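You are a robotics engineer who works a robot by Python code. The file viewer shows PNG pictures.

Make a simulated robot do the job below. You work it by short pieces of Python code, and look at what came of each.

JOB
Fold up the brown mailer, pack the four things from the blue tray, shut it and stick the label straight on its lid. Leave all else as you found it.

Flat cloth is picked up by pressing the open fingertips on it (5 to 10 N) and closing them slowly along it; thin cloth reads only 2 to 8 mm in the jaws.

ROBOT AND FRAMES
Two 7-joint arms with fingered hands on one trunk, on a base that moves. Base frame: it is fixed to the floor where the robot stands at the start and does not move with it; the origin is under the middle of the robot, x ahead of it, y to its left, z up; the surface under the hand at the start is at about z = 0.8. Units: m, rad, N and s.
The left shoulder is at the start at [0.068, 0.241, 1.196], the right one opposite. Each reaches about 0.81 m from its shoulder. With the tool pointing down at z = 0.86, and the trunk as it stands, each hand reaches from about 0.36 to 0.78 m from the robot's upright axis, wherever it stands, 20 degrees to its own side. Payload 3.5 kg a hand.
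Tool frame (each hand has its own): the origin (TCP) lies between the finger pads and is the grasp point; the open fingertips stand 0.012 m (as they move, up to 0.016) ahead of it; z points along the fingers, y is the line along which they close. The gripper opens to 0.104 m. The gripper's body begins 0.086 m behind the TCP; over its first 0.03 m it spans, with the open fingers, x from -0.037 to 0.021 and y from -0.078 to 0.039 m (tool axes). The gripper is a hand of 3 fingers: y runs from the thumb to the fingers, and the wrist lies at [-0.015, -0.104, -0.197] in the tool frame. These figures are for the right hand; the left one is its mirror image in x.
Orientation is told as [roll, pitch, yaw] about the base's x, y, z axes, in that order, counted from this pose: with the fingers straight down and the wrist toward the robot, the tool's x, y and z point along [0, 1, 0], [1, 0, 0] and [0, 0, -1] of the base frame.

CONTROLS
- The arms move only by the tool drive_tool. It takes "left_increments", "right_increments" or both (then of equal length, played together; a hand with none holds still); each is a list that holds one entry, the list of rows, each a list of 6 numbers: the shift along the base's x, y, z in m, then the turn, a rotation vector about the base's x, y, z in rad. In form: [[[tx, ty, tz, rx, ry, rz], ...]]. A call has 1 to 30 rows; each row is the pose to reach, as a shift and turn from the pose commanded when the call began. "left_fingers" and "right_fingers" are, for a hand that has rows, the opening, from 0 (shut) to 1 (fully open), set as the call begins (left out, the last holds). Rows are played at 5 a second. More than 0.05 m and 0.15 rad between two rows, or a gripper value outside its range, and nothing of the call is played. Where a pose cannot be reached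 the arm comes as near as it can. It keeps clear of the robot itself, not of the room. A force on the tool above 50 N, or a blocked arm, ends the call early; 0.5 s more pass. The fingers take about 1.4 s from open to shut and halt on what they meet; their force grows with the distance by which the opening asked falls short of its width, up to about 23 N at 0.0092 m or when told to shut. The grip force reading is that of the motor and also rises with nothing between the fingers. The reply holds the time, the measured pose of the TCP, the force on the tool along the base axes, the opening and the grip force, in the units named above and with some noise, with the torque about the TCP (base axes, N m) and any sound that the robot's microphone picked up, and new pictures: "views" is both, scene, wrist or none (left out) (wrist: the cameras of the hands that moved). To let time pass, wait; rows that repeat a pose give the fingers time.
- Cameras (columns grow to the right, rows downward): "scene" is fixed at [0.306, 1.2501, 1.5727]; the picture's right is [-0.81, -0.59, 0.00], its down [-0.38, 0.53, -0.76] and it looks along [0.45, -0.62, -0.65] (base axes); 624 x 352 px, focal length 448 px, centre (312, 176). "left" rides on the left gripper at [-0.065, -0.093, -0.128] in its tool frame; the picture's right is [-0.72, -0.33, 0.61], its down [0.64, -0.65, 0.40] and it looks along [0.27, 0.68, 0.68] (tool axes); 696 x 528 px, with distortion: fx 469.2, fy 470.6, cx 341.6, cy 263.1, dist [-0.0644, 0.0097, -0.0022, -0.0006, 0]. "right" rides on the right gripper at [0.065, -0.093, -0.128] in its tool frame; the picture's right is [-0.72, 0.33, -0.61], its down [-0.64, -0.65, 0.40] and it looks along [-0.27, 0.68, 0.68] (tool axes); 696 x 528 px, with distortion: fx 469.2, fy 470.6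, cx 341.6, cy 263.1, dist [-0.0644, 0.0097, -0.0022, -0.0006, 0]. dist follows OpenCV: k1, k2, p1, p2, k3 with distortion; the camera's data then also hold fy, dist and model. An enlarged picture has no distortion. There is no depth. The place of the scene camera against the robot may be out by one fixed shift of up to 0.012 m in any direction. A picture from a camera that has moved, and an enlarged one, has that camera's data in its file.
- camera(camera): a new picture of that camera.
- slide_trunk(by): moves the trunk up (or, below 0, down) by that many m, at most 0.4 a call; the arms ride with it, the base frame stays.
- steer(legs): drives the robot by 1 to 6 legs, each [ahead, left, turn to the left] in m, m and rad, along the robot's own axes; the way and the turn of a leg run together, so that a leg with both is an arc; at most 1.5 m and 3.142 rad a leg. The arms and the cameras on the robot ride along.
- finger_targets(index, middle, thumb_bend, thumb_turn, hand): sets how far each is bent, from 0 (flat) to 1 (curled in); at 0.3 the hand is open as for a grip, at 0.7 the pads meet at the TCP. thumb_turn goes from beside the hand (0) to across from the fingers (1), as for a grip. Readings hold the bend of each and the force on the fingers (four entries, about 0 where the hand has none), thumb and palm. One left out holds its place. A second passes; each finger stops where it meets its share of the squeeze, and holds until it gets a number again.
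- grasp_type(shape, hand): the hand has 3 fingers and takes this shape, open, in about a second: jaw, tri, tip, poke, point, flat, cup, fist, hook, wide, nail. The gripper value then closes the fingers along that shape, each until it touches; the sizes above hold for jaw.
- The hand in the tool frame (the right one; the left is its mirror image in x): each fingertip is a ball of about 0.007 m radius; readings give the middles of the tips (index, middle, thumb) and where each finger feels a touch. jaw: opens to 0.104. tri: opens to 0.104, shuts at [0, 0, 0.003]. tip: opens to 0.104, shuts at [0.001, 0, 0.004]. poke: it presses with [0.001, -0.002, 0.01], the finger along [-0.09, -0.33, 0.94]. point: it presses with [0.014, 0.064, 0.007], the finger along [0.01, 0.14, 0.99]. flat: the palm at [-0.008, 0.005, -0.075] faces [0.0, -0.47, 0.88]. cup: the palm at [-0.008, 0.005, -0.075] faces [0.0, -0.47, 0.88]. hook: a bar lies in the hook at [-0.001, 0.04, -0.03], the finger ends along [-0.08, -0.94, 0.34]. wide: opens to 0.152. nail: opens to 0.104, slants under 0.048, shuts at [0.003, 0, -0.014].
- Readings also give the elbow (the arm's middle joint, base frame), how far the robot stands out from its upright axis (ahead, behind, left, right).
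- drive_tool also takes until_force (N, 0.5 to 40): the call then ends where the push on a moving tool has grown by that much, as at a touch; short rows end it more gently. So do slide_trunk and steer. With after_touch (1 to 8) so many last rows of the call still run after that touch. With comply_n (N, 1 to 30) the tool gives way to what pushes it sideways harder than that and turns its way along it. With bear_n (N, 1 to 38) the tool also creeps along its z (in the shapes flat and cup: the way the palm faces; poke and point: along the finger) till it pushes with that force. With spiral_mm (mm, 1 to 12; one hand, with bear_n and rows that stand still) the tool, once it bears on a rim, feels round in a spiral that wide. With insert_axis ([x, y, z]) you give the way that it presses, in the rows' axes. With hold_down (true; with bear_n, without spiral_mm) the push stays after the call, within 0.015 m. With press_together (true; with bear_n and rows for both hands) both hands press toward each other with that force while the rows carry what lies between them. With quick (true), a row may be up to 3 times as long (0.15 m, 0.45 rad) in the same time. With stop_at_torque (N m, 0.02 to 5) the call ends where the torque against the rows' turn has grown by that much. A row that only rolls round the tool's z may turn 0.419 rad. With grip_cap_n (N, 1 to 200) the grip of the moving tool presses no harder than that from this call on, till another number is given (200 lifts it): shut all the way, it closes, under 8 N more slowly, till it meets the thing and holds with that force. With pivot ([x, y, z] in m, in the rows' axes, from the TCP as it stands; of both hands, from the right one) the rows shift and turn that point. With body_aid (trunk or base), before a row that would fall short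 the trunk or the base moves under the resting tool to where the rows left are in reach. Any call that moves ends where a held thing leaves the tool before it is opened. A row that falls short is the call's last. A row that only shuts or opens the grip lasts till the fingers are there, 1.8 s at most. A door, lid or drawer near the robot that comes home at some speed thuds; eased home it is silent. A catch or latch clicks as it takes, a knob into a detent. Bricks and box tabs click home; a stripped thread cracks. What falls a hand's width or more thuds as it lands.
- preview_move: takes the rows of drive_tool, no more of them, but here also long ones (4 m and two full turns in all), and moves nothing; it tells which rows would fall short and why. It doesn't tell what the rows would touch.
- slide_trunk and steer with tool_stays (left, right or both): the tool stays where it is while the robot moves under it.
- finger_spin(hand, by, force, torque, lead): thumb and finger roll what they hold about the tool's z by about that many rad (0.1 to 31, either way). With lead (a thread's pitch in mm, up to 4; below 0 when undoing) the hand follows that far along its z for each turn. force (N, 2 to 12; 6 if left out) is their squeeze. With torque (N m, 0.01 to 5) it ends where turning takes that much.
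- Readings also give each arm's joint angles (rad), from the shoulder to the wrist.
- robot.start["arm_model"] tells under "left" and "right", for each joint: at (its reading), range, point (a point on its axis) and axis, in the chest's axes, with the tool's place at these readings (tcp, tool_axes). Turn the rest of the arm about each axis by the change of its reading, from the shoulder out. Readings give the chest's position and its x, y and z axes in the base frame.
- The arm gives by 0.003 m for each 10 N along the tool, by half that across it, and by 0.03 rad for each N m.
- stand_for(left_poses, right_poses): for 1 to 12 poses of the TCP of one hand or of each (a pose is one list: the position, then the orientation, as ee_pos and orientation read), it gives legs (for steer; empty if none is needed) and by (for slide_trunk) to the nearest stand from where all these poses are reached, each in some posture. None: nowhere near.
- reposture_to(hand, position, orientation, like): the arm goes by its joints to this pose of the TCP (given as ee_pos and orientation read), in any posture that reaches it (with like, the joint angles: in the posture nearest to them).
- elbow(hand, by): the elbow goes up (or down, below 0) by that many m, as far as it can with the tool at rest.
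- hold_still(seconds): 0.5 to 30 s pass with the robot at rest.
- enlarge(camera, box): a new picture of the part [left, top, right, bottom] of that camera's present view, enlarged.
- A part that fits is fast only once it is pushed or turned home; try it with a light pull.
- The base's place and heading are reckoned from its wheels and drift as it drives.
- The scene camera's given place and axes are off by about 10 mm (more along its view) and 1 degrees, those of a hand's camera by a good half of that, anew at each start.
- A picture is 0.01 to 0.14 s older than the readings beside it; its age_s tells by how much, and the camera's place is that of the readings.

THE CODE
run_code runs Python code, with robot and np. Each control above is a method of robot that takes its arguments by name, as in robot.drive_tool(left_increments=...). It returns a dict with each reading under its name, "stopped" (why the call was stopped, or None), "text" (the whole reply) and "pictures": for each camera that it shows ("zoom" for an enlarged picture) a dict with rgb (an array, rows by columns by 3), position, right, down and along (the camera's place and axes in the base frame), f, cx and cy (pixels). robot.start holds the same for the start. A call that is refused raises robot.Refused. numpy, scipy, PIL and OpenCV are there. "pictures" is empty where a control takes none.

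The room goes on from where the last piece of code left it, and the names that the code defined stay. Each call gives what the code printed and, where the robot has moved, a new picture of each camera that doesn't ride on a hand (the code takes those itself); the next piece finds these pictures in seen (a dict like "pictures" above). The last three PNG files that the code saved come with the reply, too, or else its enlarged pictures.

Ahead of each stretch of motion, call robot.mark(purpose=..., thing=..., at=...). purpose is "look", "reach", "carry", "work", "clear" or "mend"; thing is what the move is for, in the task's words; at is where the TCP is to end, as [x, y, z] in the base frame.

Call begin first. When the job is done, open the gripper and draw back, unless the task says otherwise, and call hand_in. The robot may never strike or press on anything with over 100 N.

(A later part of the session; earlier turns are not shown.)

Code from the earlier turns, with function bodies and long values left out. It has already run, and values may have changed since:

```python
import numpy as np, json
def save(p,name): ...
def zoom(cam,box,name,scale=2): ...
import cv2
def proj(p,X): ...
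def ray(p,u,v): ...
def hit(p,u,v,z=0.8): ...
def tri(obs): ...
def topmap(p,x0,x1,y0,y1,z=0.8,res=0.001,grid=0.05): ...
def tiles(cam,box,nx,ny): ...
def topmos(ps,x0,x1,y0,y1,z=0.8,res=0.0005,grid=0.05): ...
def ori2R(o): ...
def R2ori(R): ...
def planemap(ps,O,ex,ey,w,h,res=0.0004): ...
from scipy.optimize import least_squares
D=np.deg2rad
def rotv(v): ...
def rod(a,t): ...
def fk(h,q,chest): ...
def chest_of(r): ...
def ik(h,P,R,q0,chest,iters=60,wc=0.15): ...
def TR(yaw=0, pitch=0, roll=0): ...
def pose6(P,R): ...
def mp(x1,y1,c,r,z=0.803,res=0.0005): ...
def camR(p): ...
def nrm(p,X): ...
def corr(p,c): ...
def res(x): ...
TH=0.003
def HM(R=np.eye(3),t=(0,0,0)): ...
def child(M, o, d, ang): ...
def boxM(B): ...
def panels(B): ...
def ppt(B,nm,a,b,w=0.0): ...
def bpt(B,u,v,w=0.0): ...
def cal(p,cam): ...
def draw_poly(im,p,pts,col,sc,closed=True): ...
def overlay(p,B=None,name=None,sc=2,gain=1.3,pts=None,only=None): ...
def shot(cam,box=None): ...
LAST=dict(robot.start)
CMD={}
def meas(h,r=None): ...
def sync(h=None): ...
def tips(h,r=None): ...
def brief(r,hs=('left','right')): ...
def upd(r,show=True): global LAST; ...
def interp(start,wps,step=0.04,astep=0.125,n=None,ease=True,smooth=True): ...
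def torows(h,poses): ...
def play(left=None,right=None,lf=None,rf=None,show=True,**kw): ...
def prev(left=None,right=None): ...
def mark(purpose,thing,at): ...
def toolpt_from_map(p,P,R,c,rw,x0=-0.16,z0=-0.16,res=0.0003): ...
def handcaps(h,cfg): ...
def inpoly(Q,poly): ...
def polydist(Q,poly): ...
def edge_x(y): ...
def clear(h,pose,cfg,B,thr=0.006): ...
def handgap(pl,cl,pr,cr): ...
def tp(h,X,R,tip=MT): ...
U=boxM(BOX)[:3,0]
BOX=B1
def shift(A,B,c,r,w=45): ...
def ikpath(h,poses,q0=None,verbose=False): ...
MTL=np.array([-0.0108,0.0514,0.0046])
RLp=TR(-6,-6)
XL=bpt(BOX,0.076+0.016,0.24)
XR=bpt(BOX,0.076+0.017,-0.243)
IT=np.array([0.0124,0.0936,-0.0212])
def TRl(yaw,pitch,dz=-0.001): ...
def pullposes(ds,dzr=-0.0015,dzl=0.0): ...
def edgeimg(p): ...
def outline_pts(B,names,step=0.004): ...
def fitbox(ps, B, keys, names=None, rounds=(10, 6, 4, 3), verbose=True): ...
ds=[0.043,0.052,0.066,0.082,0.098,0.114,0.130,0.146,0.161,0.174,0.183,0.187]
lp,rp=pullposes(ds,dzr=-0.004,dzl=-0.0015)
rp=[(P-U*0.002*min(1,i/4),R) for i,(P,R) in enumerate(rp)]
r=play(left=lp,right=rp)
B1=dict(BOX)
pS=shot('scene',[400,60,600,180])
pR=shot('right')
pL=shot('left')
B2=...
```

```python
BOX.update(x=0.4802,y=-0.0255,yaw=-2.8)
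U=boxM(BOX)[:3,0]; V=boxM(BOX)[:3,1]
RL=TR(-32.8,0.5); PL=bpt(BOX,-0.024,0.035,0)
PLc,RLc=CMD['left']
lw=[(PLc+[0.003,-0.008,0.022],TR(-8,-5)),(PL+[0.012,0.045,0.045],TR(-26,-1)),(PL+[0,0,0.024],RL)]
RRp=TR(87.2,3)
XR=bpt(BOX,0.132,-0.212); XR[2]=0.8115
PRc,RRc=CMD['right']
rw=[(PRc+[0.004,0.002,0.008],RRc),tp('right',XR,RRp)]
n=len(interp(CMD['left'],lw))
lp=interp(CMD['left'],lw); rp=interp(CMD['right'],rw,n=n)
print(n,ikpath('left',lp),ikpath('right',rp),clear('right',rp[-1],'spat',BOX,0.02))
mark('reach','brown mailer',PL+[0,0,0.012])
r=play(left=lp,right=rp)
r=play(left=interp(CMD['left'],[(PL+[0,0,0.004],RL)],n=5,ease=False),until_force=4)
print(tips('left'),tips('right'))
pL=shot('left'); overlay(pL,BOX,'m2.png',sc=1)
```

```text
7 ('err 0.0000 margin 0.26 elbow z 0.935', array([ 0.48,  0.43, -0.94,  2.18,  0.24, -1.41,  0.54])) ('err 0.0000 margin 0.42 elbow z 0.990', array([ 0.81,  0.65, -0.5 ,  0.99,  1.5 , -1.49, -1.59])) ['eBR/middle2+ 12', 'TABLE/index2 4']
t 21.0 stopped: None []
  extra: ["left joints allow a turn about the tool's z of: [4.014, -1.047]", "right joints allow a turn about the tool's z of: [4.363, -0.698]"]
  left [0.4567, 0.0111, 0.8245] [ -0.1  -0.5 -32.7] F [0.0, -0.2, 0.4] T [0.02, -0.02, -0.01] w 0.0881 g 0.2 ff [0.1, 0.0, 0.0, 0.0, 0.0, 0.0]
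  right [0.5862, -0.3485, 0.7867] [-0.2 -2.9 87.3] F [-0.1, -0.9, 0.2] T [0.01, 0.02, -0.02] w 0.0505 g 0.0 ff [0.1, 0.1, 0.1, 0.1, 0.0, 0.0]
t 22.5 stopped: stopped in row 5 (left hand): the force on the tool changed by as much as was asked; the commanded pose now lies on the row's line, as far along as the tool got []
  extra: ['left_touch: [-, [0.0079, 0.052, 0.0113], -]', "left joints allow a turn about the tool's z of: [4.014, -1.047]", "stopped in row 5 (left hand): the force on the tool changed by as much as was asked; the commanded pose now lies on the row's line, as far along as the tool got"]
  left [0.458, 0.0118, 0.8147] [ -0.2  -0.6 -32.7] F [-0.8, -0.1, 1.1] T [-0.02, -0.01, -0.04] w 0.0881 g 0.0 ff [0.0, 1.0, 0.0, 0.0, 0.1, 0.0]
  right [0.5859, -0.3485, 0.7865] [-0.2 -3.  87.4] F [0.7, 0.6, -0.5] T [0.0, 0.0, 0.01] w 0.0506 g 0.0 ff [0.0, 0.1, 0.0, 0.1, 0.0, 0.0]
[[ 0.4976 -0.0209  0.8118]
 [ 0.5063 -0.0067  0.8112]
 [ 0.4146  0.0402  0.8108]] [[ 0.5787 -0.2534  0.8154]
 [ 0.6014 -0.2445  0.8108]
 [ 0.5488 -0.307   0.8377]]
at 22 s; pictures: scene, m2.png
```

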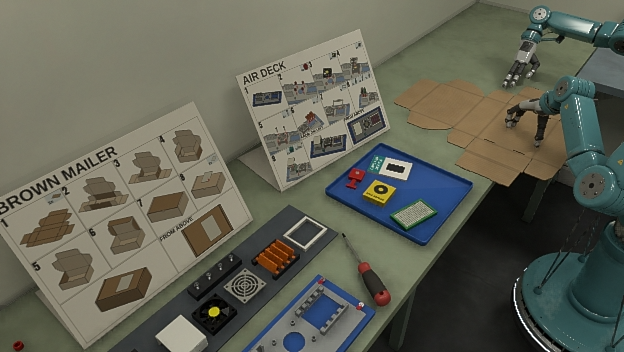

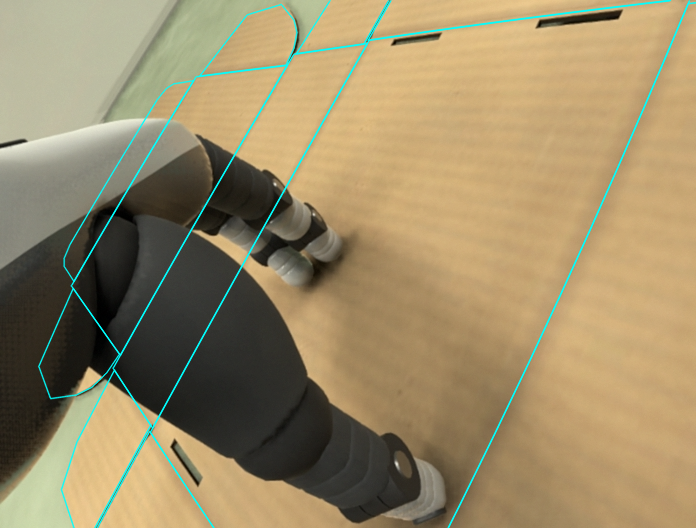

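```python
EP=np.array([edge_x(0.0),0.0,0.8010]); EA=np.array([0.0437,1,0]); EA/=np.linalg.norm(EA)
PH,RH=CMD['left']; PH=PH.copy()
def seesaw(th,pre=0.0015):
    Q=rod(EA,-D(th)); return (EP+Q@(PH-EP+[0,0,-pre]),Q@RH)
def tiltbox(B,th):
    B=dict(B); Q=rod(EA,-D(th)); e=EP-[0,0,0.0015]; c=e+Q@(np.array([B['x'],B['y'],B['z']])-e); B.update(x=c[0],y=c[1],z=c[2],tilt=th); return B
lp=[seesaw(t) for t in (0,2,5,8,10.5,11.5)]
mark('work','brown mailer',lp[-1][0])
r=play(left=lp); print(tips('left'))
pS=shot('scene',[380,50,600,180]); pR=shot('right'); pL=shot('left')
B2=tiltbox(BOX,9)
overlay(pS,B2,'m1.png'); overlay(pR,B2,'m3.png',sc=1); overlay(pL,B2,'m2.png',sc=1)
```

```text
t 24.2 stopped: None []
  extra: ['left_touch: [-, -, [-0.002, -0.0565, 0.0093]]', "left joints allow a turn about the tool's z of: [4.887, -0.873]"]
  left [0.4541, 0.0111, 0.8159] [  5.8 -10.  -33.6] F [-0.5, -0.3, 2.5] T [0.06, 0.14, -0.01] w 0.0879 g 0.2 ff [0.1, 0.0, 0.0, 0.0, 2.7, 0.1]
  right [0.5859, -0.3485, 0.7865] [-0.2 -3.  87.4] F [0.1, -0.5, -0.1] T [-0.01, 0.0, 0.02] w 0.051 g 0.1 ff [0.1, 0.0, 0.1, 0.1, 0.0, 0.0]
[[ 0.4933 -0.0218  0.8207]
 [ 0.5021 -0.0076  0.8218]
 [ 0.4124  0.0398  0.8037]]
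at 24 s; pictures: scene, m1.png, m3.png, m2.png
```

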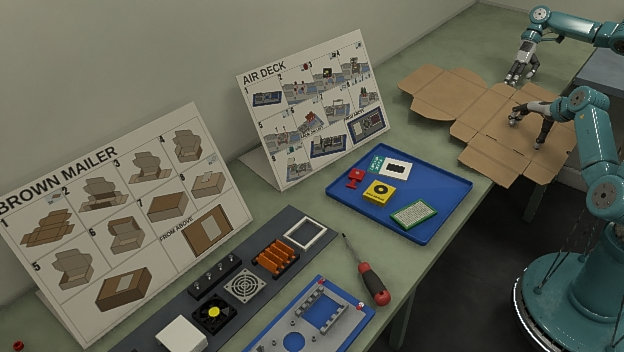

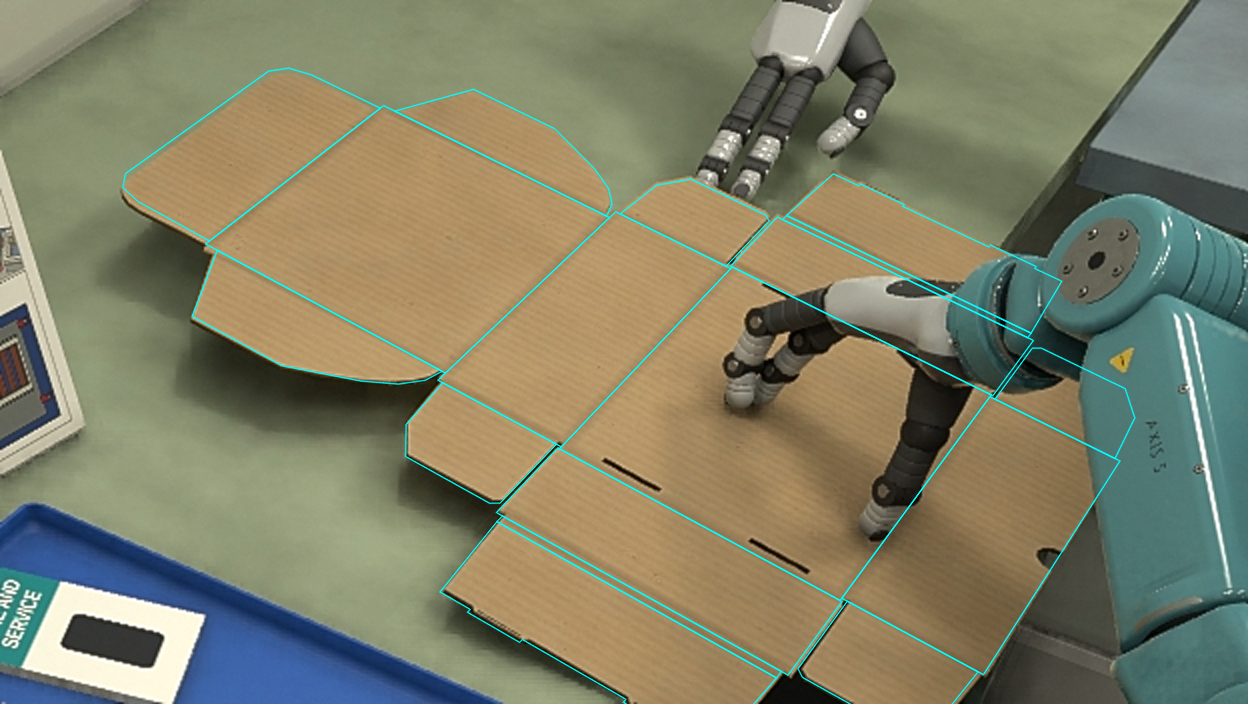

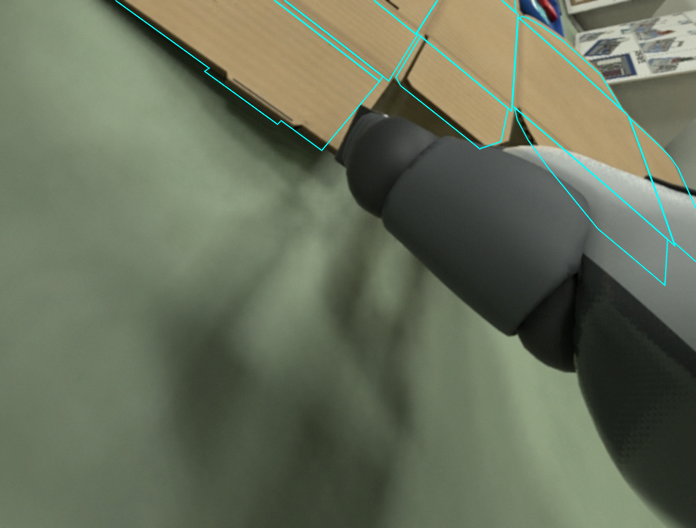

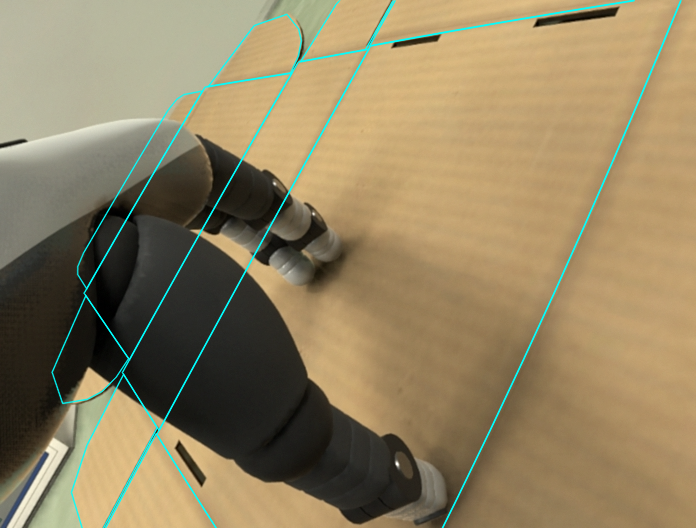

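```python
B3=fitbox([pS],B2,['x','y','z','yaw','tilt','B'])
B3=fitbox([pS],B2,['x','y','yaw','tilt','B','lid'])
IT=np.array([0.0111,0.0955,-0.0236]); MT=np.array([-0.0112,0.1072,-0.0205])
print(LAST['right_fingertips'])
def wallpt(B,th,s,v,off=0.0088):
    Bx=dict(B); Bx['B']=th; return ppt(Bx,'B',s,v,-off)
for th,yaw,pit in [(25,88,3),(45,90,6),(70,94,9),(90,97,10),(105,98,10),(120,98,10)]:
    Bx=dict(BOX); Bx.update(B=th,eBR=40)
    po=tp('right',wallpt(BOX,th,0.052,-0.104),TR(yaw,pit),IT)
    print(th,clear('right',po,'spat',Bx),clear('left',seesaw(-3,0.003),0.85,Bx,0.01),ikpath('right',[po]*3))
```

```text
{'x': 0.4774, 'y': -0.0139, 'z': 0.8136, 'yaw': -2.6342, 'tilt': 10.2367, 'B': -2.4154} n [305] med 0.38
{'x': 0.479, 'y': -0.0251, 'yaw': -2.7765, 'tilt': 7.7064, 'B': 3.2732, 'lid': -2.9661} n [302] med 0.73
[[0.0115, 0.096, -0.024], [-0.0108, 0.1057, -0.0188], [0.0412, 0.0421, -0.0476]]
25 ['B/index1- -7', 'eBR/index1- -8', 'lid/middle1- -3', 'wR/middle1- -8', 'TABLE/index2 5'] ['base/middle2+ -4', 'F/thumb2+ 7', 'TABLE/middle2 -1'] ('err 0.0000 margin 0.50 elbow z 0.990', array([ 0.83,  0.38, -0.43,  1.03,  1.24, -1.48, -1.42]))
45 ['B/index1- -5', 'eBR/index1- -5', 'lid/middle1- 5', 'wR/middle0- -8'] ['base/middle2+ -4', 'F/thumb2+ 7', 'TABLE/middle2 -1'] ('err 0.0000 margin 0.46 elbow z 0.991', array([ 0.83,  0.4 , -0.43,  1.04,  1.31, -1.51, -1.44]))
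70 ['B/index1- -1', 'eBR/index1- -1'] ['base/middle2+ -4', 'F/thumb2+ 7', 'TABLE/middle2 -1'] ('err 0.0000 margin 0.41 elbow z 0.992', array([ 0.83,  0.42, -0.44,  1.06,  1.39, -1.55, -1.49]))
90 ['B/index2- -0', 'eBR/index1- 2'] ['base/middle2+ -4', 'F/thumb2+ 7', 'TABLE/middle2 -1'] ('err 0.0000 margin 0.37 elbow z 0.989', array([ 0.82,  0.44, -0.46,  1.11,  1.44, -1.57, -1.5 ]))
105 ['B/index2- -1', 'eBR/index2- 4'] ['base/middle2+ -4', 'F/thumb2+ 7', 'TABLE/middle2 -1'] ('err 0.0000 margin 0.36 elbow z 0.983', array([ 0.78,  0.47, -0.47,  1.18,  1.46, -1.57, -1.47]))
120 ['B/index2- -2', 'eBR/index2- 4'] ['base/middle2+ -4', 'F/thumb2+ 7', 'B/middle0+ 5', 'lid/palm+ -2', 'flap/wrist+ 5', 'TABLE/middle2 -1'] ('err 0.0000 margin 0.37 elbow z 0.976', array([ 0.73,  0.49, -0.46,  1.25,  1.46, -1.56, -1.45]))
at 24 s; pictures: none, as the robot has not moved
```

```python
plan=[(22,0.036,84,4,-0.108),(35,0.038,84,6,-0.106),(50,0.042,86,8,-0.104),(65,0.046,90,10,-0.103),(80,0.05,95,10,-0.103),(92,0.052,97,10,-0.103),(104,0.052,97,10,-0.103)]
for th,s,yaw,pit,v in plan:
    po=tp('right',wallpt(BOX,th,s,v),TR(yaw,pit),IT)
    t=th
    while True:
        Bx=dict(BOX); Bx.update(B=t,eBR=60)
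        if not [c for c in clear('right',po,'spat',Bx,0.0) if c.startswith('B/')] or t>th+40: break
        t+=1
    print(th,t,np.round(wallpt(BOX,th,s,v),3),clear('right',po,'spat',Bx,0.008))
```

```text
22 33 [ 0.591 -0.139  0.806] ['B/index1- 0', 'eBR/index1- 0', 'TABLE/index2 -4']
35 45 [ 0.591 -0.137  0.816] ['B/index1- 0', 'eBR/index1- 0', 'TABLE/index2 5']
50 57 [ 0.589 -0.135  0.828] ['B/index1- 0', 'eBR/index1- 0', 'wR/middle0- 8']
65 68 [ 0.582 -0.134  0.839] ['B/index1- 0', 'eBR/index1- 0']
80 80 [ 0.572 -0.133  0.849] ['B/index2- 0', 'eBR/index1- 1']
92 93 [ 0.562 -0.133  0.853] ['B/index2- 0', 'eBR/index1- 4']
104 106 [ 0.551 -0.132  0.854] ['B/index2- 0', 'eBR/index2- 6']
at 24 s; pictures: none, as the robot has not moved
```

```python
def bp(u,v,z): 
    X=bpt(BOX,u,v); X[2]=z; return X
rw=[tp('right',bp(0.110,-0.188,0.8140),TR(86,4),IT),tp('right',bp(0.112,-0.168,0.8215),TR(85,5),IT),tp('right',bp(0.115,-0.140,0.8190),TR(84,5),IT),tp('right',bp(0.117,-0.112,0.8150),TR(84,5),IT)]
rp=interp(CMD['right'],rw,step=0.012)
lp=[seesaw(11.2,0.003)]
print(len(rp),[clear('right',p,'spat',dict(tiltbox(BOX,11),eBR=70)) for p in rp[::2]])
mark('work','brown mailer',rp[-1][0])
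r=play(left=lp,right=rp); print(tips('right'))
pS=shot('scene',[380,50,600,180]); pR=shot('right'); pL=shot('left')
B2=dict(tiltbox(BOX,11),eBR=40)
overlay(pS,B2,'m1.png'); overlay(pR,B2,'m3.png',sc=1); overlay(pL,B2,'m2.png',sc=1)
```

```text
11 [['TABLE/index2 4'], ['iR/thumb1+ 3', 'TABLE/index2 4'], [], [], ['B/middle2- 6', 'eBR/middle2- 5', 'sR/thumb2+ 3', 'tR/thumb1+ 4', 'iR/thumb1+ 4'], ['B/middle1- -2', 'eBR/middle1- -3', 'sR/thumb1+ 0', 'tR/thumb1+ 6', 'TABLE/index2 5']]
t 26.9 stopped: None []
  extra: ['left_touch: [-, [0.0077, 0.0512, 0.0127], [-0.0025, -0.0552, 0.0101]]', 'right_touch: [[0.0125, 0.0362, -0.0828], [-0.0091, 0.076, -0.0553], -]', "left joints allow a turn about the tool's z of: [4.887, -0.873]", "right joints allow a turn about the tool's z of: [2.094, -1.047]"]
  left [0.4544, 0.0106, 0.8159] [  5.9 -10.3 -33.6] F [-0.8, 0.2, 5.8] T [0.0, 0.01, 0.08] w 0.089 g 1.2 ff [0.1, 3.0, 0.1, 0.0, 3.0, 0.1]
  right [0.5914, -0.2382, 0.7836] [-0.1 -4.9 84.3] F [0.5, -0.4, -0.6] T [-0.02, -0.02, -0.04] w 0.0508 g 0.6 ff [0.6, 0.8, 0.0, 0.0, 0.1, 0.1]
[[ 0.5891 -0.1439  0.8156]
 [ 0.6123 -0.136   0.8113]
 [ 0.555  -0.196   0.8347]]
at 27 s; pictures: scene, m1.png, m3.png, m2.png
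```

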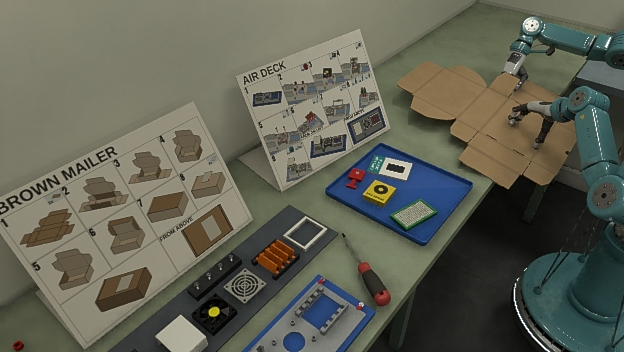

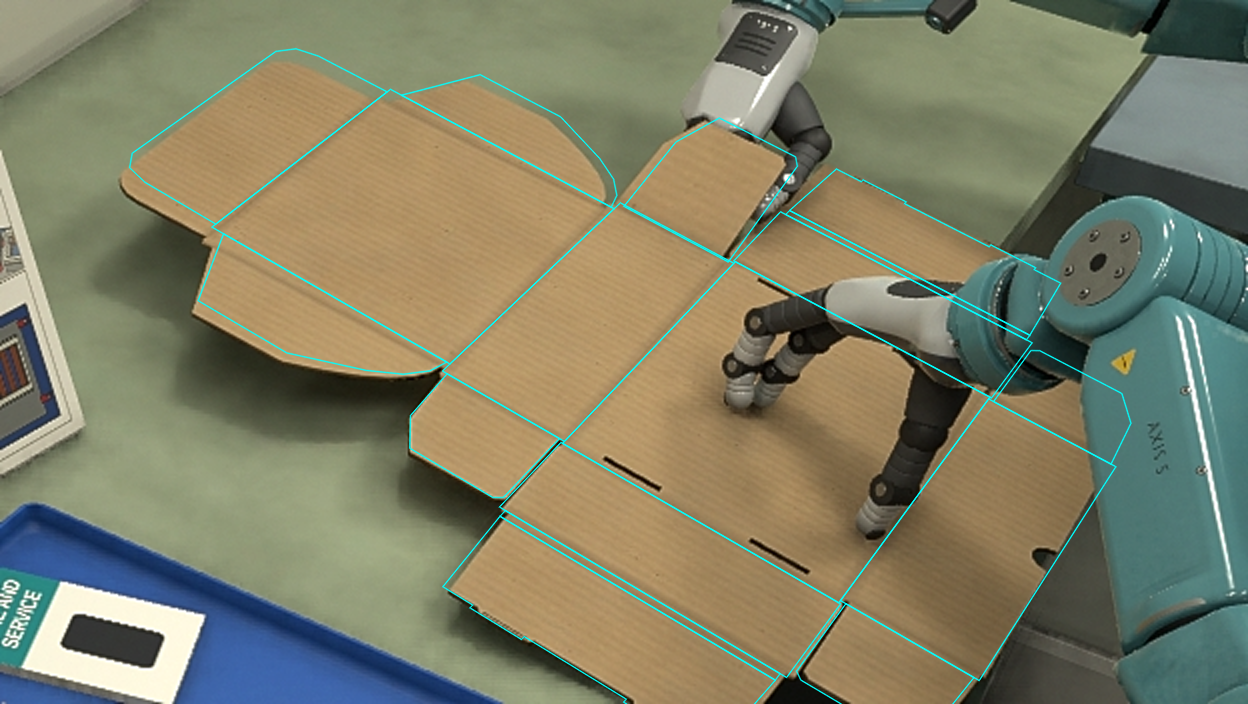

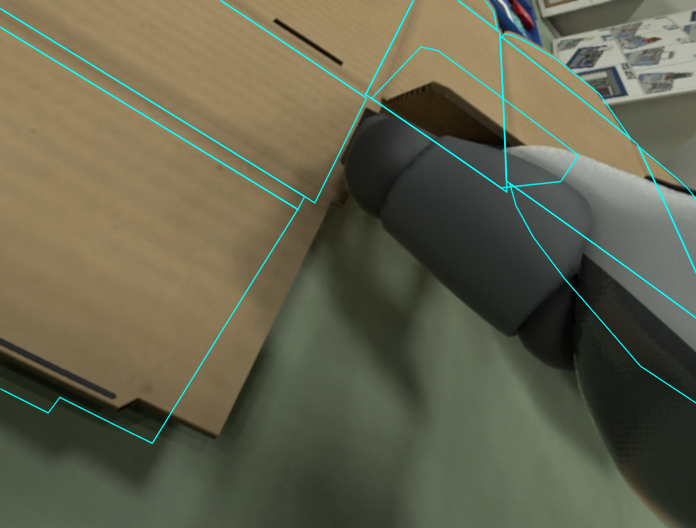

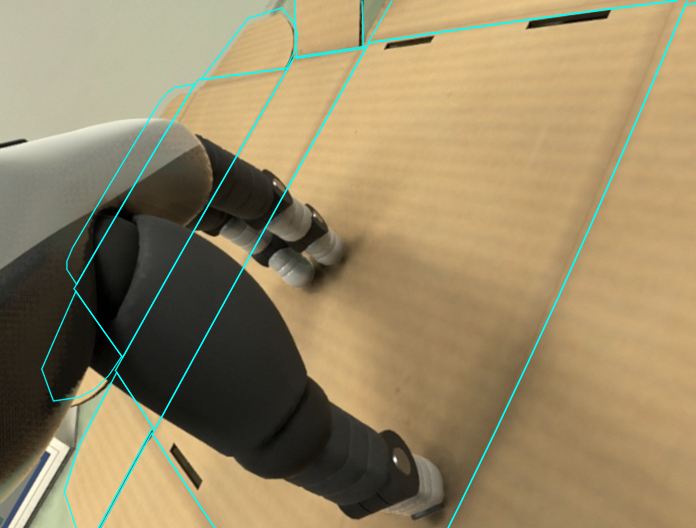

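```python
lp=[seesaw(t,0.0035) for t in (9.5,7,4.5,2,-0.5,-2.5)]
rp=interp(CMD['right'],[tp('right',bp(0.119,-0.108,0.8160),TR(85,6),IT)],n=6,ease=False)
r=play(left=lp+[lp[-1]]*2,right=rp); print(tips('right'),tips('left'),r['left_fingertips'])
pS=shot('scene',[380,20,600,180]); pL=shot('left')
B2=fitbox([pS],dict(BOX,B=33,eBR=50),['x','y','yaw','B','lid'],rounds=(20,12,6,3))
overlay(pS,B2,'m1.png'); overlay(pL,B2,'m2.png',sc=1)
```

```text
t 29.0 stopped: None [('left_mean force', [-1.52, 3.55, 16.48]), ('right_mean force', [1.7, -3.09, -6.01])]
  extra: ['left_touch: [-, [0.0156, 0.0513, 0.0117], -]', 'right_touch: [[0.0138, 0.0872, -0.0371], [-0.0092, 0.0947, -0.037], -]', "left joints allow a turn about the tool's z of: [3.84, -1.047]", "right joints allow a turn about the tool's z of: [2.094, -0.873]"]
  left [0.4597, 0.011, 0.8188] [ -0.7  -0.6 -32.7] F [-2.0, 3.0, 18.0] T [-0.21, -0.88, 0.22] w 0.0882 g 0.0 ff [0.0, 17.5, 0.1, 0.0, 0.1, 0.1]
  right [0.5959, -0.2345, 0.7814] [-0.2 -5.1 84.7] F [2.2, -3.0, -5.6] T [-0.35, 0.12, -0.2] w 0.0506 g 4.6 ff [3.1, 6.2, 0.0, 0.1, 0.0, 0.0]
[[ 0.594  -0.1425  0.8105]
 [ 0.6169 -0.1348  0.8063]
 [ 0.5591 -0.1927  0.8325]] [[ 0.4998 -0.0223  0.8157]
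 [ 0.5083 -0.0062  0.8147]
 [ 0.4163  0.0388  0.8151]] [[-0.0063, 0.0517, 0.0037], [0.0118, 0.0501, 0.0044], [0.0, -0.0516, 0.0032]]
{'x': 0.4772, 'y': -0.0265, 'yaw': -3.0147, 'B': 21.6115, 'lid': 18.8737} n [88] med 0.66
at 29 s; pictures: scene, m1.png, m2.png
```

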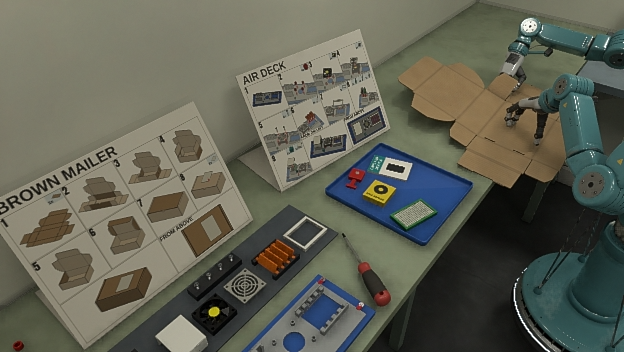

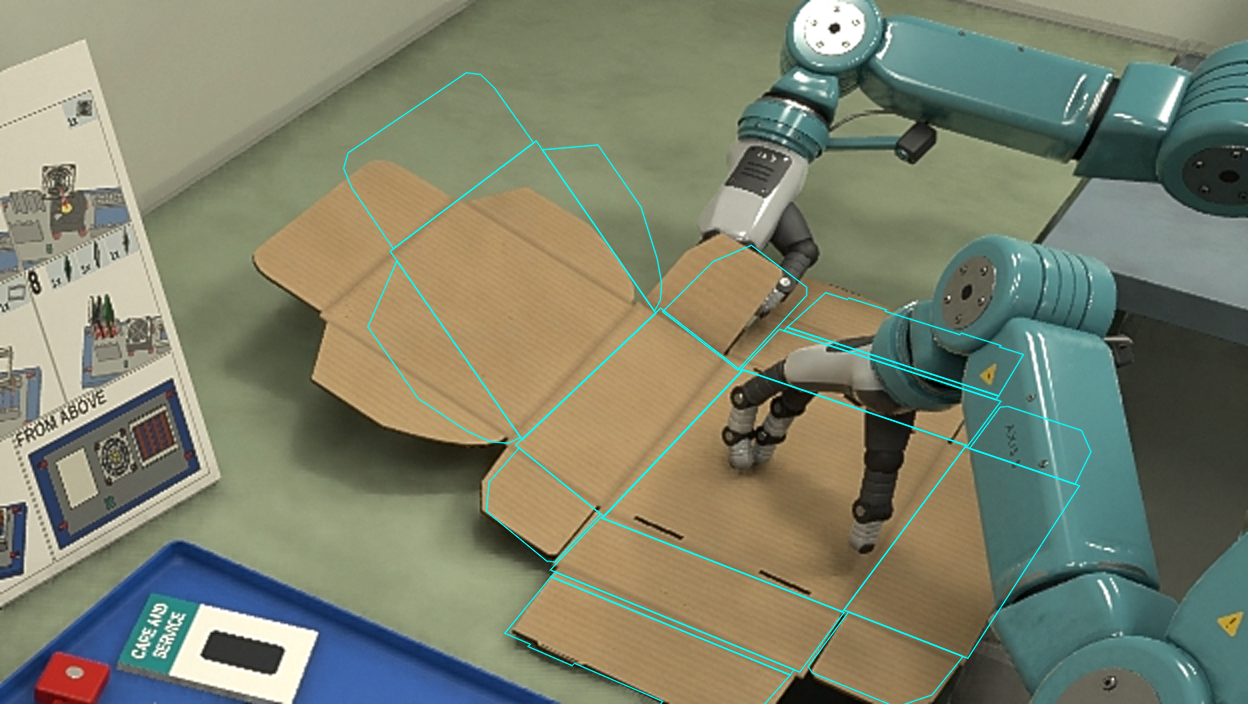

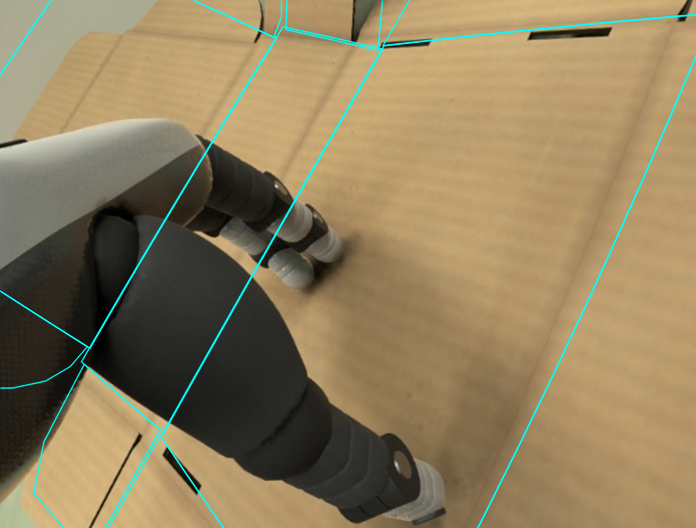

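```python
def fit_edge_tilt(ps,B,keys,**kw):
    return fitbox(ps,B,keys,**kw)
B0=dict(tiltbox(BOX,4),B=7,eBR=45,roll=0)
B2=fitbox([pS],B0,['x','y','yaw','tilt','B'],rounds=(15,10,6,3))
B2=fitbox([pS,pL],B2,['x','y','z','yaw','tilt','roll','B','lid','eBR'],rounds=(8,6,3))
pR=shot('right')
overlay(pS,B2,'m1.png'); overlay(pL,B2,'m2.png',sc=1); overlay(pR,B2,'m3.png',sc=1)
```

```text
{'x': 0.4827, 'y': -0.0185, 'yaw': -0.7042, 'tilt': 9.0915, 'B': 5.9739} n [340] med 1.21
{'x': 0.4828, 'y': -0.0214, 'z': 0.8082, 'yaw': -0.7608, 'tilt': 3.7274, 'roll': -0.8256, 'B': 10.7552, 'lid': 1.7751, 'eBR': 45.9597} n [335, 8] med 0.51
at 29 s; pictures: m1.png, m2.png, m3.png
```

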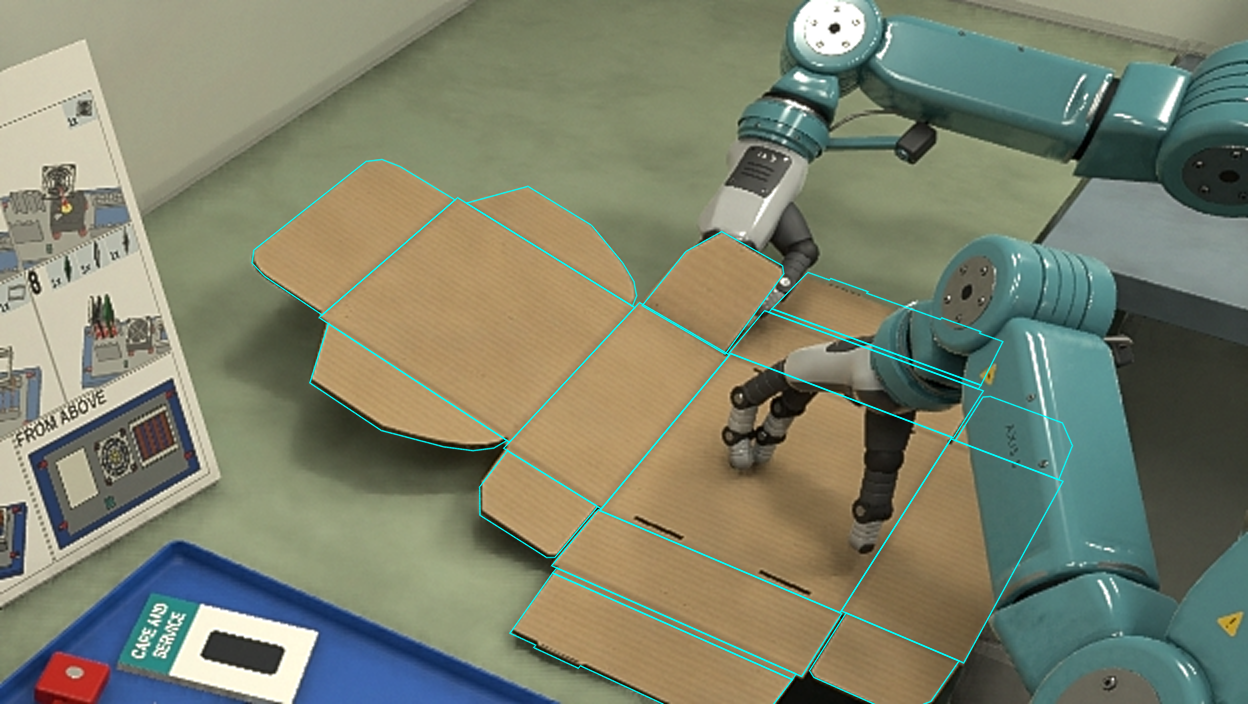

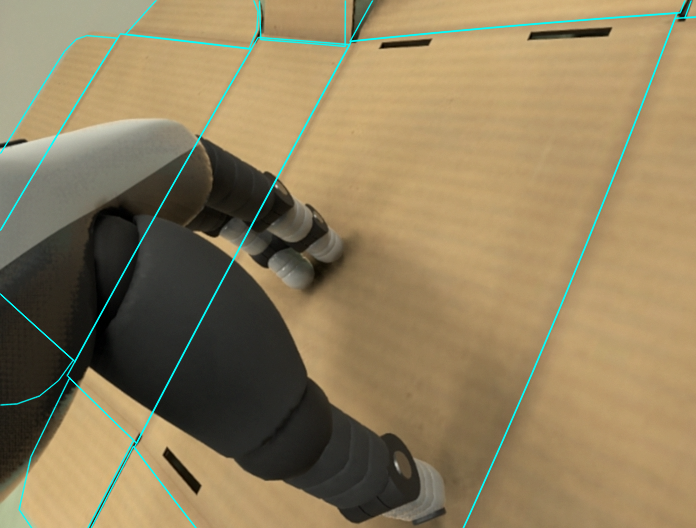

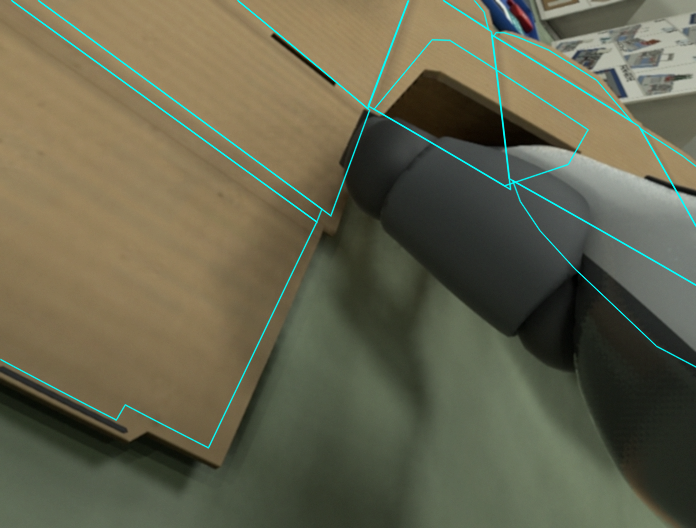

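```python
BOX.update(x=0.4835,y=-0.0225,yaw=-0.8)
U=boxM(BOX)[:3,0]; V=boxM(BOX)[:3,1]
IT=np.array([0.0122,0.0935,-0.0208])
tgt=tp('right',bp(0.139,-0.098,0.8165),TR(88,16),IT)
print(clear('right',tgt,'spat',dict(tiltbox(BOX,11),B=3,eBR=50),0.008),ikpath('right',[tgt]*3))
PRc,RRc=CMD['right']
rp=[CMD['right']]*2+interp(CMD['right'],[tp('right',bp(0.128,-0.110,0.8150),TR(86,10),IT),tgt],n=6)
lp=[seesaw(t,0.003) for t in (1,5,8.5,10.5,11.2)]
print([clear('right',p,'spat',dict(tiltbox(BOX,11),B=3,eBR=50),0.004) for p in rp[3::2]])
```

```text
['B/index1- 2', 'eBR/index1- 1', 'lid/middle1- 2', 'wR/middle0+ -8'] ('err 0.0000 margin 0.54 elbow z 1.010', array([ 0.93,  0.27, -0.32,  0.62,  1.36, -1.46, -1.73]))
[['B/middle1- -0', 'eBR/middle1- -0', 'wR/middle1- 3'], ['B/middle1- 0', 'eBR/index1- 3', 'lid/middle1- 3', 'wR/middle0- -6'], ['B/index1- 2', 'eBR/index1- 1', 'lid/middle1- 2', 'wR/middle0+ -8']]
at 29 s; pictures: none, as the robot has not moved
```

```python
def wall_angle(po,B,key='B',lo=0,hi=130,cfg='spat',h='right'):
    nm,X,rad=handcaps(h,cfg); W=X@po[1].T+po[0]
    for t in np.arange(hi,lo,-1.0):
        M,poly=panels(dict(B,**{key:t}))[key]; Q=(W-M[:3,3])@M[:3,:3]
        if (polydist(Q,poly)-rad).min()<0: return t+1
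    return lo
for u,yaw,pit,z in [(0.131,84,16,0.8165),(0.133,84,16,0.8135),(0.131,86,18,0.816),(0.128,88,16,0.815)]:
    po=tp('right',bp(u,-0.098,z),TR(yaw,pit),IT); t=wall_angle(po,BOX)
    print(u,yaw,pit,t,clear('right',po,'spat',dict(tiltbox(BOX,11),B=2,eBR=50),0.008),clear('right',po,'spat',dict(BOX,B=t,eBR=50),0.008))
plan=[(30,0.054,86,18,-0.096),(42,0.056,87,19,-0.094),(55,0.058,89,20,-0.090),(68,0.060,92,20,-0.085),(80,0.062,94,20,-0.08),(92,0.062,95,20,-0.075),(104,0.062,95,20,-0.075),(114,0.062,95,20,-0.075)]
for th,s,yaw,pit,v in plan:
    po=tp('right',wallpt(BOX,th,s,v),TR(yaw,pit),IT); t=wall_angle(po,BOX)
    print(th,t,np.round(wallpt(BOX,th,s,v),3),clear('right',po,'spat',dict(BOX,B=t,eBR=50),0.008),ikpath('right',[po]*3)[0],handgap(seesaw(-2),0.85,po,'spat'))
```

```text
0.131 84 16 38.0 ['B/middle1- -4', 'eBR/middle1- -4', 'lid/middle1- -1', 'wR/middle1- -4', 'sR/thumb1- 7'] ['B/index1- 0', 'eBR/index1- 0', 'wR/middle0- 1']
0.133 84 16 34.0 ['B/middle1- -2', 'eBR/middle1- -1', 'lid/middle1- 2', 'wR/middle0- -3', 'TABLE/index2 6'] ['B/index1- 0', 'eBR/index1- 0', 'wR/middle0- -1', 'TABLE/index2 6']
0.131 86 18 36.0 ['B/middle1- -4', 'eBR/middle1- -3', 'lid/middle1- -0', 'wR/middle1- -4'] ['B/index1- 0', 'eBR/index1- 0', 'wR/middle0- 1']
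0.128 88 16 38.0 ['B/middle1- -5', 'eBR/middle1- -5', 'lid/middle1- -0', 'wR/middle1- -2', 'TABLE/index2 8'] ['B/index1- 1', 'eBR/index1- 1', 'wR/middle0- 2', 'TABLE/index2 8']
30 40.0 [ 0.613 -0.12   0.82 ] ['B/index1- 0', 'eBR/index1- -0', 'wR/middle0- 1'] err 0.0000 margin 0.55 elbow z 0.989 (np.float64(0.134), 'middle1', 'index2')
42 51.0 [ 0.61  -0.118  0.832] ['B/index1- 1', 'eBR/index1- 1', 'wR/middle0- 6'] err 0.0000 margin 0.52 elbow z 0.989 (np.float64(0.129), 'middle1', 'index2')
55 61.0 [ 0.603 -0.114  0.843] ['B/index1- 0', 'eBR/index1- 0', 'lid/index1- 7', 'wR/index0- 5'] err 0.0000 margin 0.49 elbow z 0.989 (np.float64(0.121), 'middle0', 'index2')
68 71.0 [ 0.593 -0.109  0.853] ['B/index1- 0', 'eBR/index0- 1', 'lid/index1- 3', 'wR/index0- 1'] err 0.0000 margin 0.45 elbow z 0.991 (np.float64(0.111), 'middle0', 'index2')
80 80.0 [ 0.582 -0.104  0.861] ['B/index1- 0', 'eBR/thumb2- 1', 'lid/index1- 1', 'wR/index0- 0'] err 0.0000 margin 0.43 elbow z 0.988 (np.float64(0.1), 'middle0', 'index2')
92 92.0 [ 0.569 -0.099  0.863] ['B/index2- 0', 'eBR/thumb2- -2', 'lid/index1- 3', 'wR/index0- 4'] err 0.0000 margin 0.42 elbow z 0.980 (np.float64(0.089), 'middle0', 'index2')
104 104.0 [ 0.556 -0.099  0.863] ['B/index2- 0', 'eBR/thumb2- -1', 'lid/index1- 6', 'wR/index1- 7'] err 0.0000 margin 0.42 elbow z 0.971 (np.float64(0.083), 'middle0', 'middle2')
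114 114.0 [ 0.545 -0.098  0.861] ['B/index2- 0', 'eBR/thumb2- -0', 'lid/index1- 7', 'wR/thumb2+ 8'] err 0.0000 margin 0.43 elbow z 0.964 (np.float64(0.076), 'middle0', 'middle2')
at 29 s; pictures: none, as the robot has not moved
```

```python
tgt=tp('right',bp(0.131,-0.098,0.8145),TR(86,18),IT)
rp=[CMD['right']]*2+interp(CMD['right'],[tp('right',bp(0.126,-0.110,0.8140),TR(86,11),IT),tgt],n=5)
lp=[seesaw(t,0.003) for t in (1,5,8.5,10.5,11.5,11.5,11.5)]
lp+=[seesaw(t,p) for t,p in ((10,0.0035),(7,0.004),(4,0.005),(1,0.0055),(-2,0.006),(-3.5,0.006),(-3.5,0.006),(-3.5,0.006))]
mark('mend','brown mailer',tgt[0])
r=play(left=lp,right=rp); print(tips('right'),tips('left'),r['right_fingertips'])
pS=shot('scene',[380,10,600,180]); pL=shot('left')
B2=fitbox([pS],dict(BOX,B=27,eBR=45,roll=0),['x','y','yaw','B'],rounds=(30,20,12,6,3))
overlay(pS,B2,'m1.png'); overlay(pL,B2,'m2.png',sc=1)
```

```text
t 32.5 stopped: None [('left_mean force', [-3.87, 1.66, 20.26]), ('right_mean force', [1.79, -1.35, -8.0])]
  extra: ['left_touch: [-, [0.0152, 0.0497, 0.0122], -]', 'right_touch: [[0.0127, 0.0855, -0.0367], [-0.0086, 0.0901, -0.0427], -]', "left joints allow a turn about the tool's z of: [3.84, -1.047]", "right joints allow a turn about the tool's z of: [2.094, -0.175]"]
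  left [0.4594, 0.0087, 0.8195] [ -1.2   0.1 -32.9] F [-3.8, 1.6, 18.7] T [-0.27, -0.92, 0.02] w 0.0902 g 0.1 ff [0.0, 19.7, 0.0, 0.0, 0.0, 0.0]
  right [0.6203, -0.2072, 0.7647] [ -0.2 -17.2  85.9] F [2.5, -0.8, -6.4] T [-0.37, 0.13, -0.15] w 0.051 g 3.9 ff [4.8, 2.5, 0.0, 0.1, 0.1, 0.1]
[[ 0.6167 -0.1246  0.8105]
 [ 0.6388 -0.1158  0.8106]
 [ 0.5827 -0.1796  0.8249]] [[ 0.4993 -0.0248  0.8159]
 [ 0.5065 -0.0102  0.8146]
 [ 0.4161  0.0367  0.8164]] [[0.0094, 0.092, -0.0195], [-0.012, 0.1019, -0.0165], [0.0393, 0.0415, -0.0503]]
{'x': 0.4862, 'y': -0.022, 'yaw': 1.7584, 'B': 22.3679} n [225] med 0.78
at 33 s; pictures: scene, m1.png, m2.png
```

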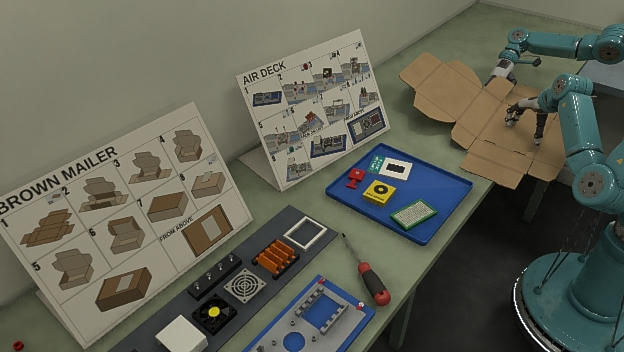

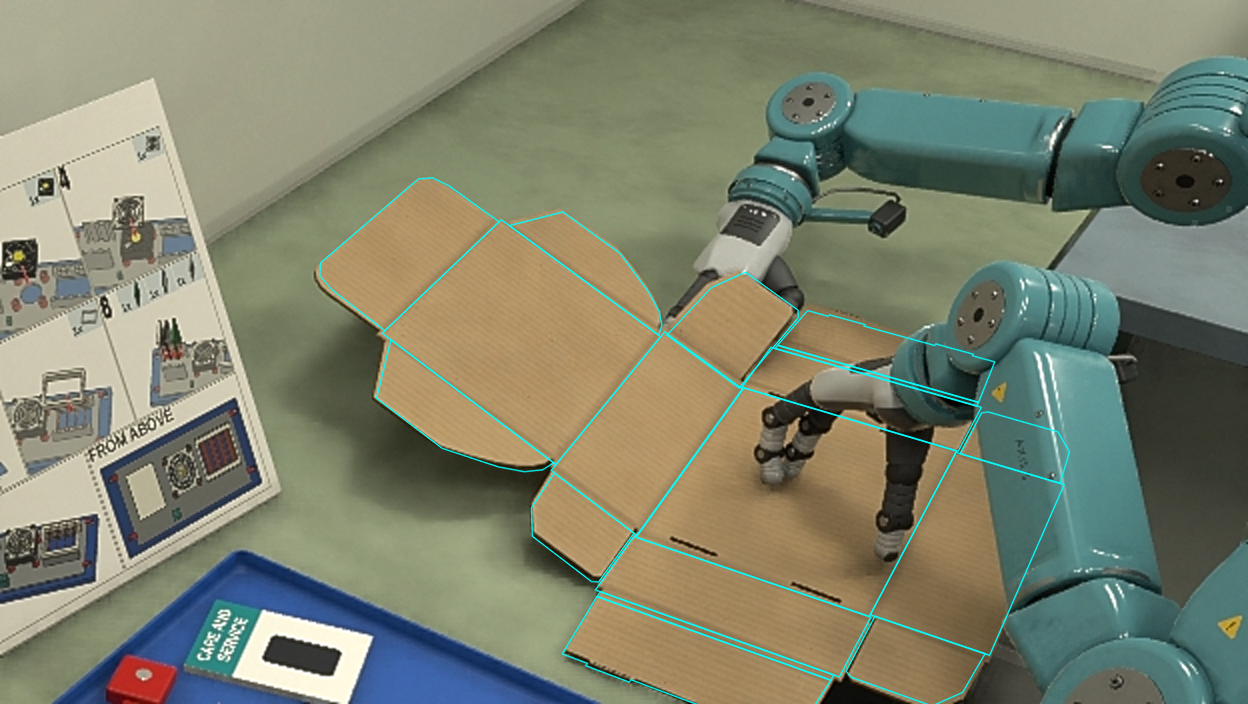

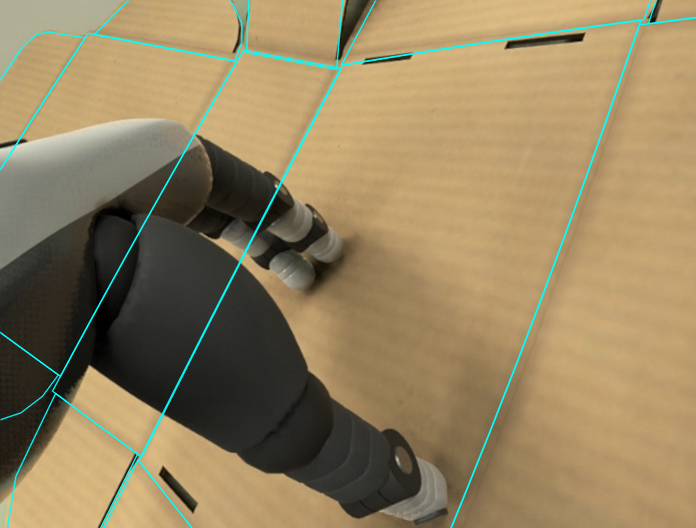

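```python
Pc,Rc=CMD['left']; piv=Pc+Rc@np.array([0.0118,0.0501,0.0044]); Q=rod(Rc[:,1],D(4.5))
lp=interp(CMD['left'],[(piv+Q@(Pc-piv),Q@Rc)],n=2,ease=False); lp+=[lp[-1]]*4
mark('work','brown mailer',LAST['left_ee_pos'])
r=play(left=lp,bear_n=32,hold_down=True); print(tips('right'),tips('left'),r['left_fingertips'],r['right_fingertips'])
pS=shot('scene',[380,10,600,180]); pL=shot('left')
B2=fitbox([pS],dict(B2,z=0.801),['x','y','yaw','B'],rounds=(12,6,3))
B3=fitbox([pS,pL],B2,['x','y','yaw','tilt','roll','B','lid','eBR','wR'],rounds=(6,3))
overlay(pS,B2,'m1.png'); overlay(pL,B2,'m2.png',sc=1)
```

```text
t 34.4 stopped: None [('left_mean force', [-6.71, 4.46, 30.52]), ('right_mean force', [2.82, -2.13, -0.47])]
  extra: ['left_still pressing with: 32', 'left_touch: [[-0.0052, 0.0512, 0.0098], [0.0079, 0.0523, 0.0114], [-0.0027, -0.0589, 0.0091]]', 'right_touch: [[0.0129, 0.0849, -0.0321], [-0.0077, 0.0922, -0.0396], [0.0498, 0.055, -0.0539]]', "left joints allow a turn about the tool's z of: [3.84, -1.047]"]
  left [0.4586, 0.0096, 0.8133] [  2.9  -0.6 -32.8] F [-7.9, 4.4, 32.6] T [-0.44, -1.02, 0.11] w 0.0849 g 0.0 ff [0.3, 27.4, 0.1, 0.1, 4.2, 0.0]
  right [0.6194, -0.2062, 0.7652] [ -0.2 -17.4  85.7] F [2.7, -1.8, -1.6] T [-0.37, 0.18, -0.16] w 0.0511 g 4.3 ff [4.1, 2.4, 0.0, 0.0, 1.2, 0.0]
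[[ 0.6156 -0.1249  0.8103]
 [ 0.6388 -0.1145  0.8114]
 [ 0.5782 -0.1744  0.8307]] [[ 0.4994 -0.0238  0.8099]
 [ 0.5075 -0.0091  0.811 ]
 [ 0.4146  0.038   0.8112]] [[-0.0062, 0.0524, 0.0037], [0.0106, 0.0512, 0.0034], [0.0, -0.0524, 0.0015]] [[0.0099, 0.0906, -0.019], [-0.0125, 0.1025, -0.0163], [0.0433, 0.0468, -0.0542]]
{'x': 0.4862, 'y': -0.0192, 'yaw': 2.1705, 'B': 26.0413} n [322] med 0.82
{'x': 0.4858, 'y': -0.0202, 'yaw': 2.083, 'tilt': 0.9339, 'roll': -0.3277, 'B': 22.4162, 'lid': 3.0368, 'eBR': 49.4446, 'wR': 1.0494} n [334, 23] med 0.46
at 34 s; pictures: scene, m1.png, m2.png
```

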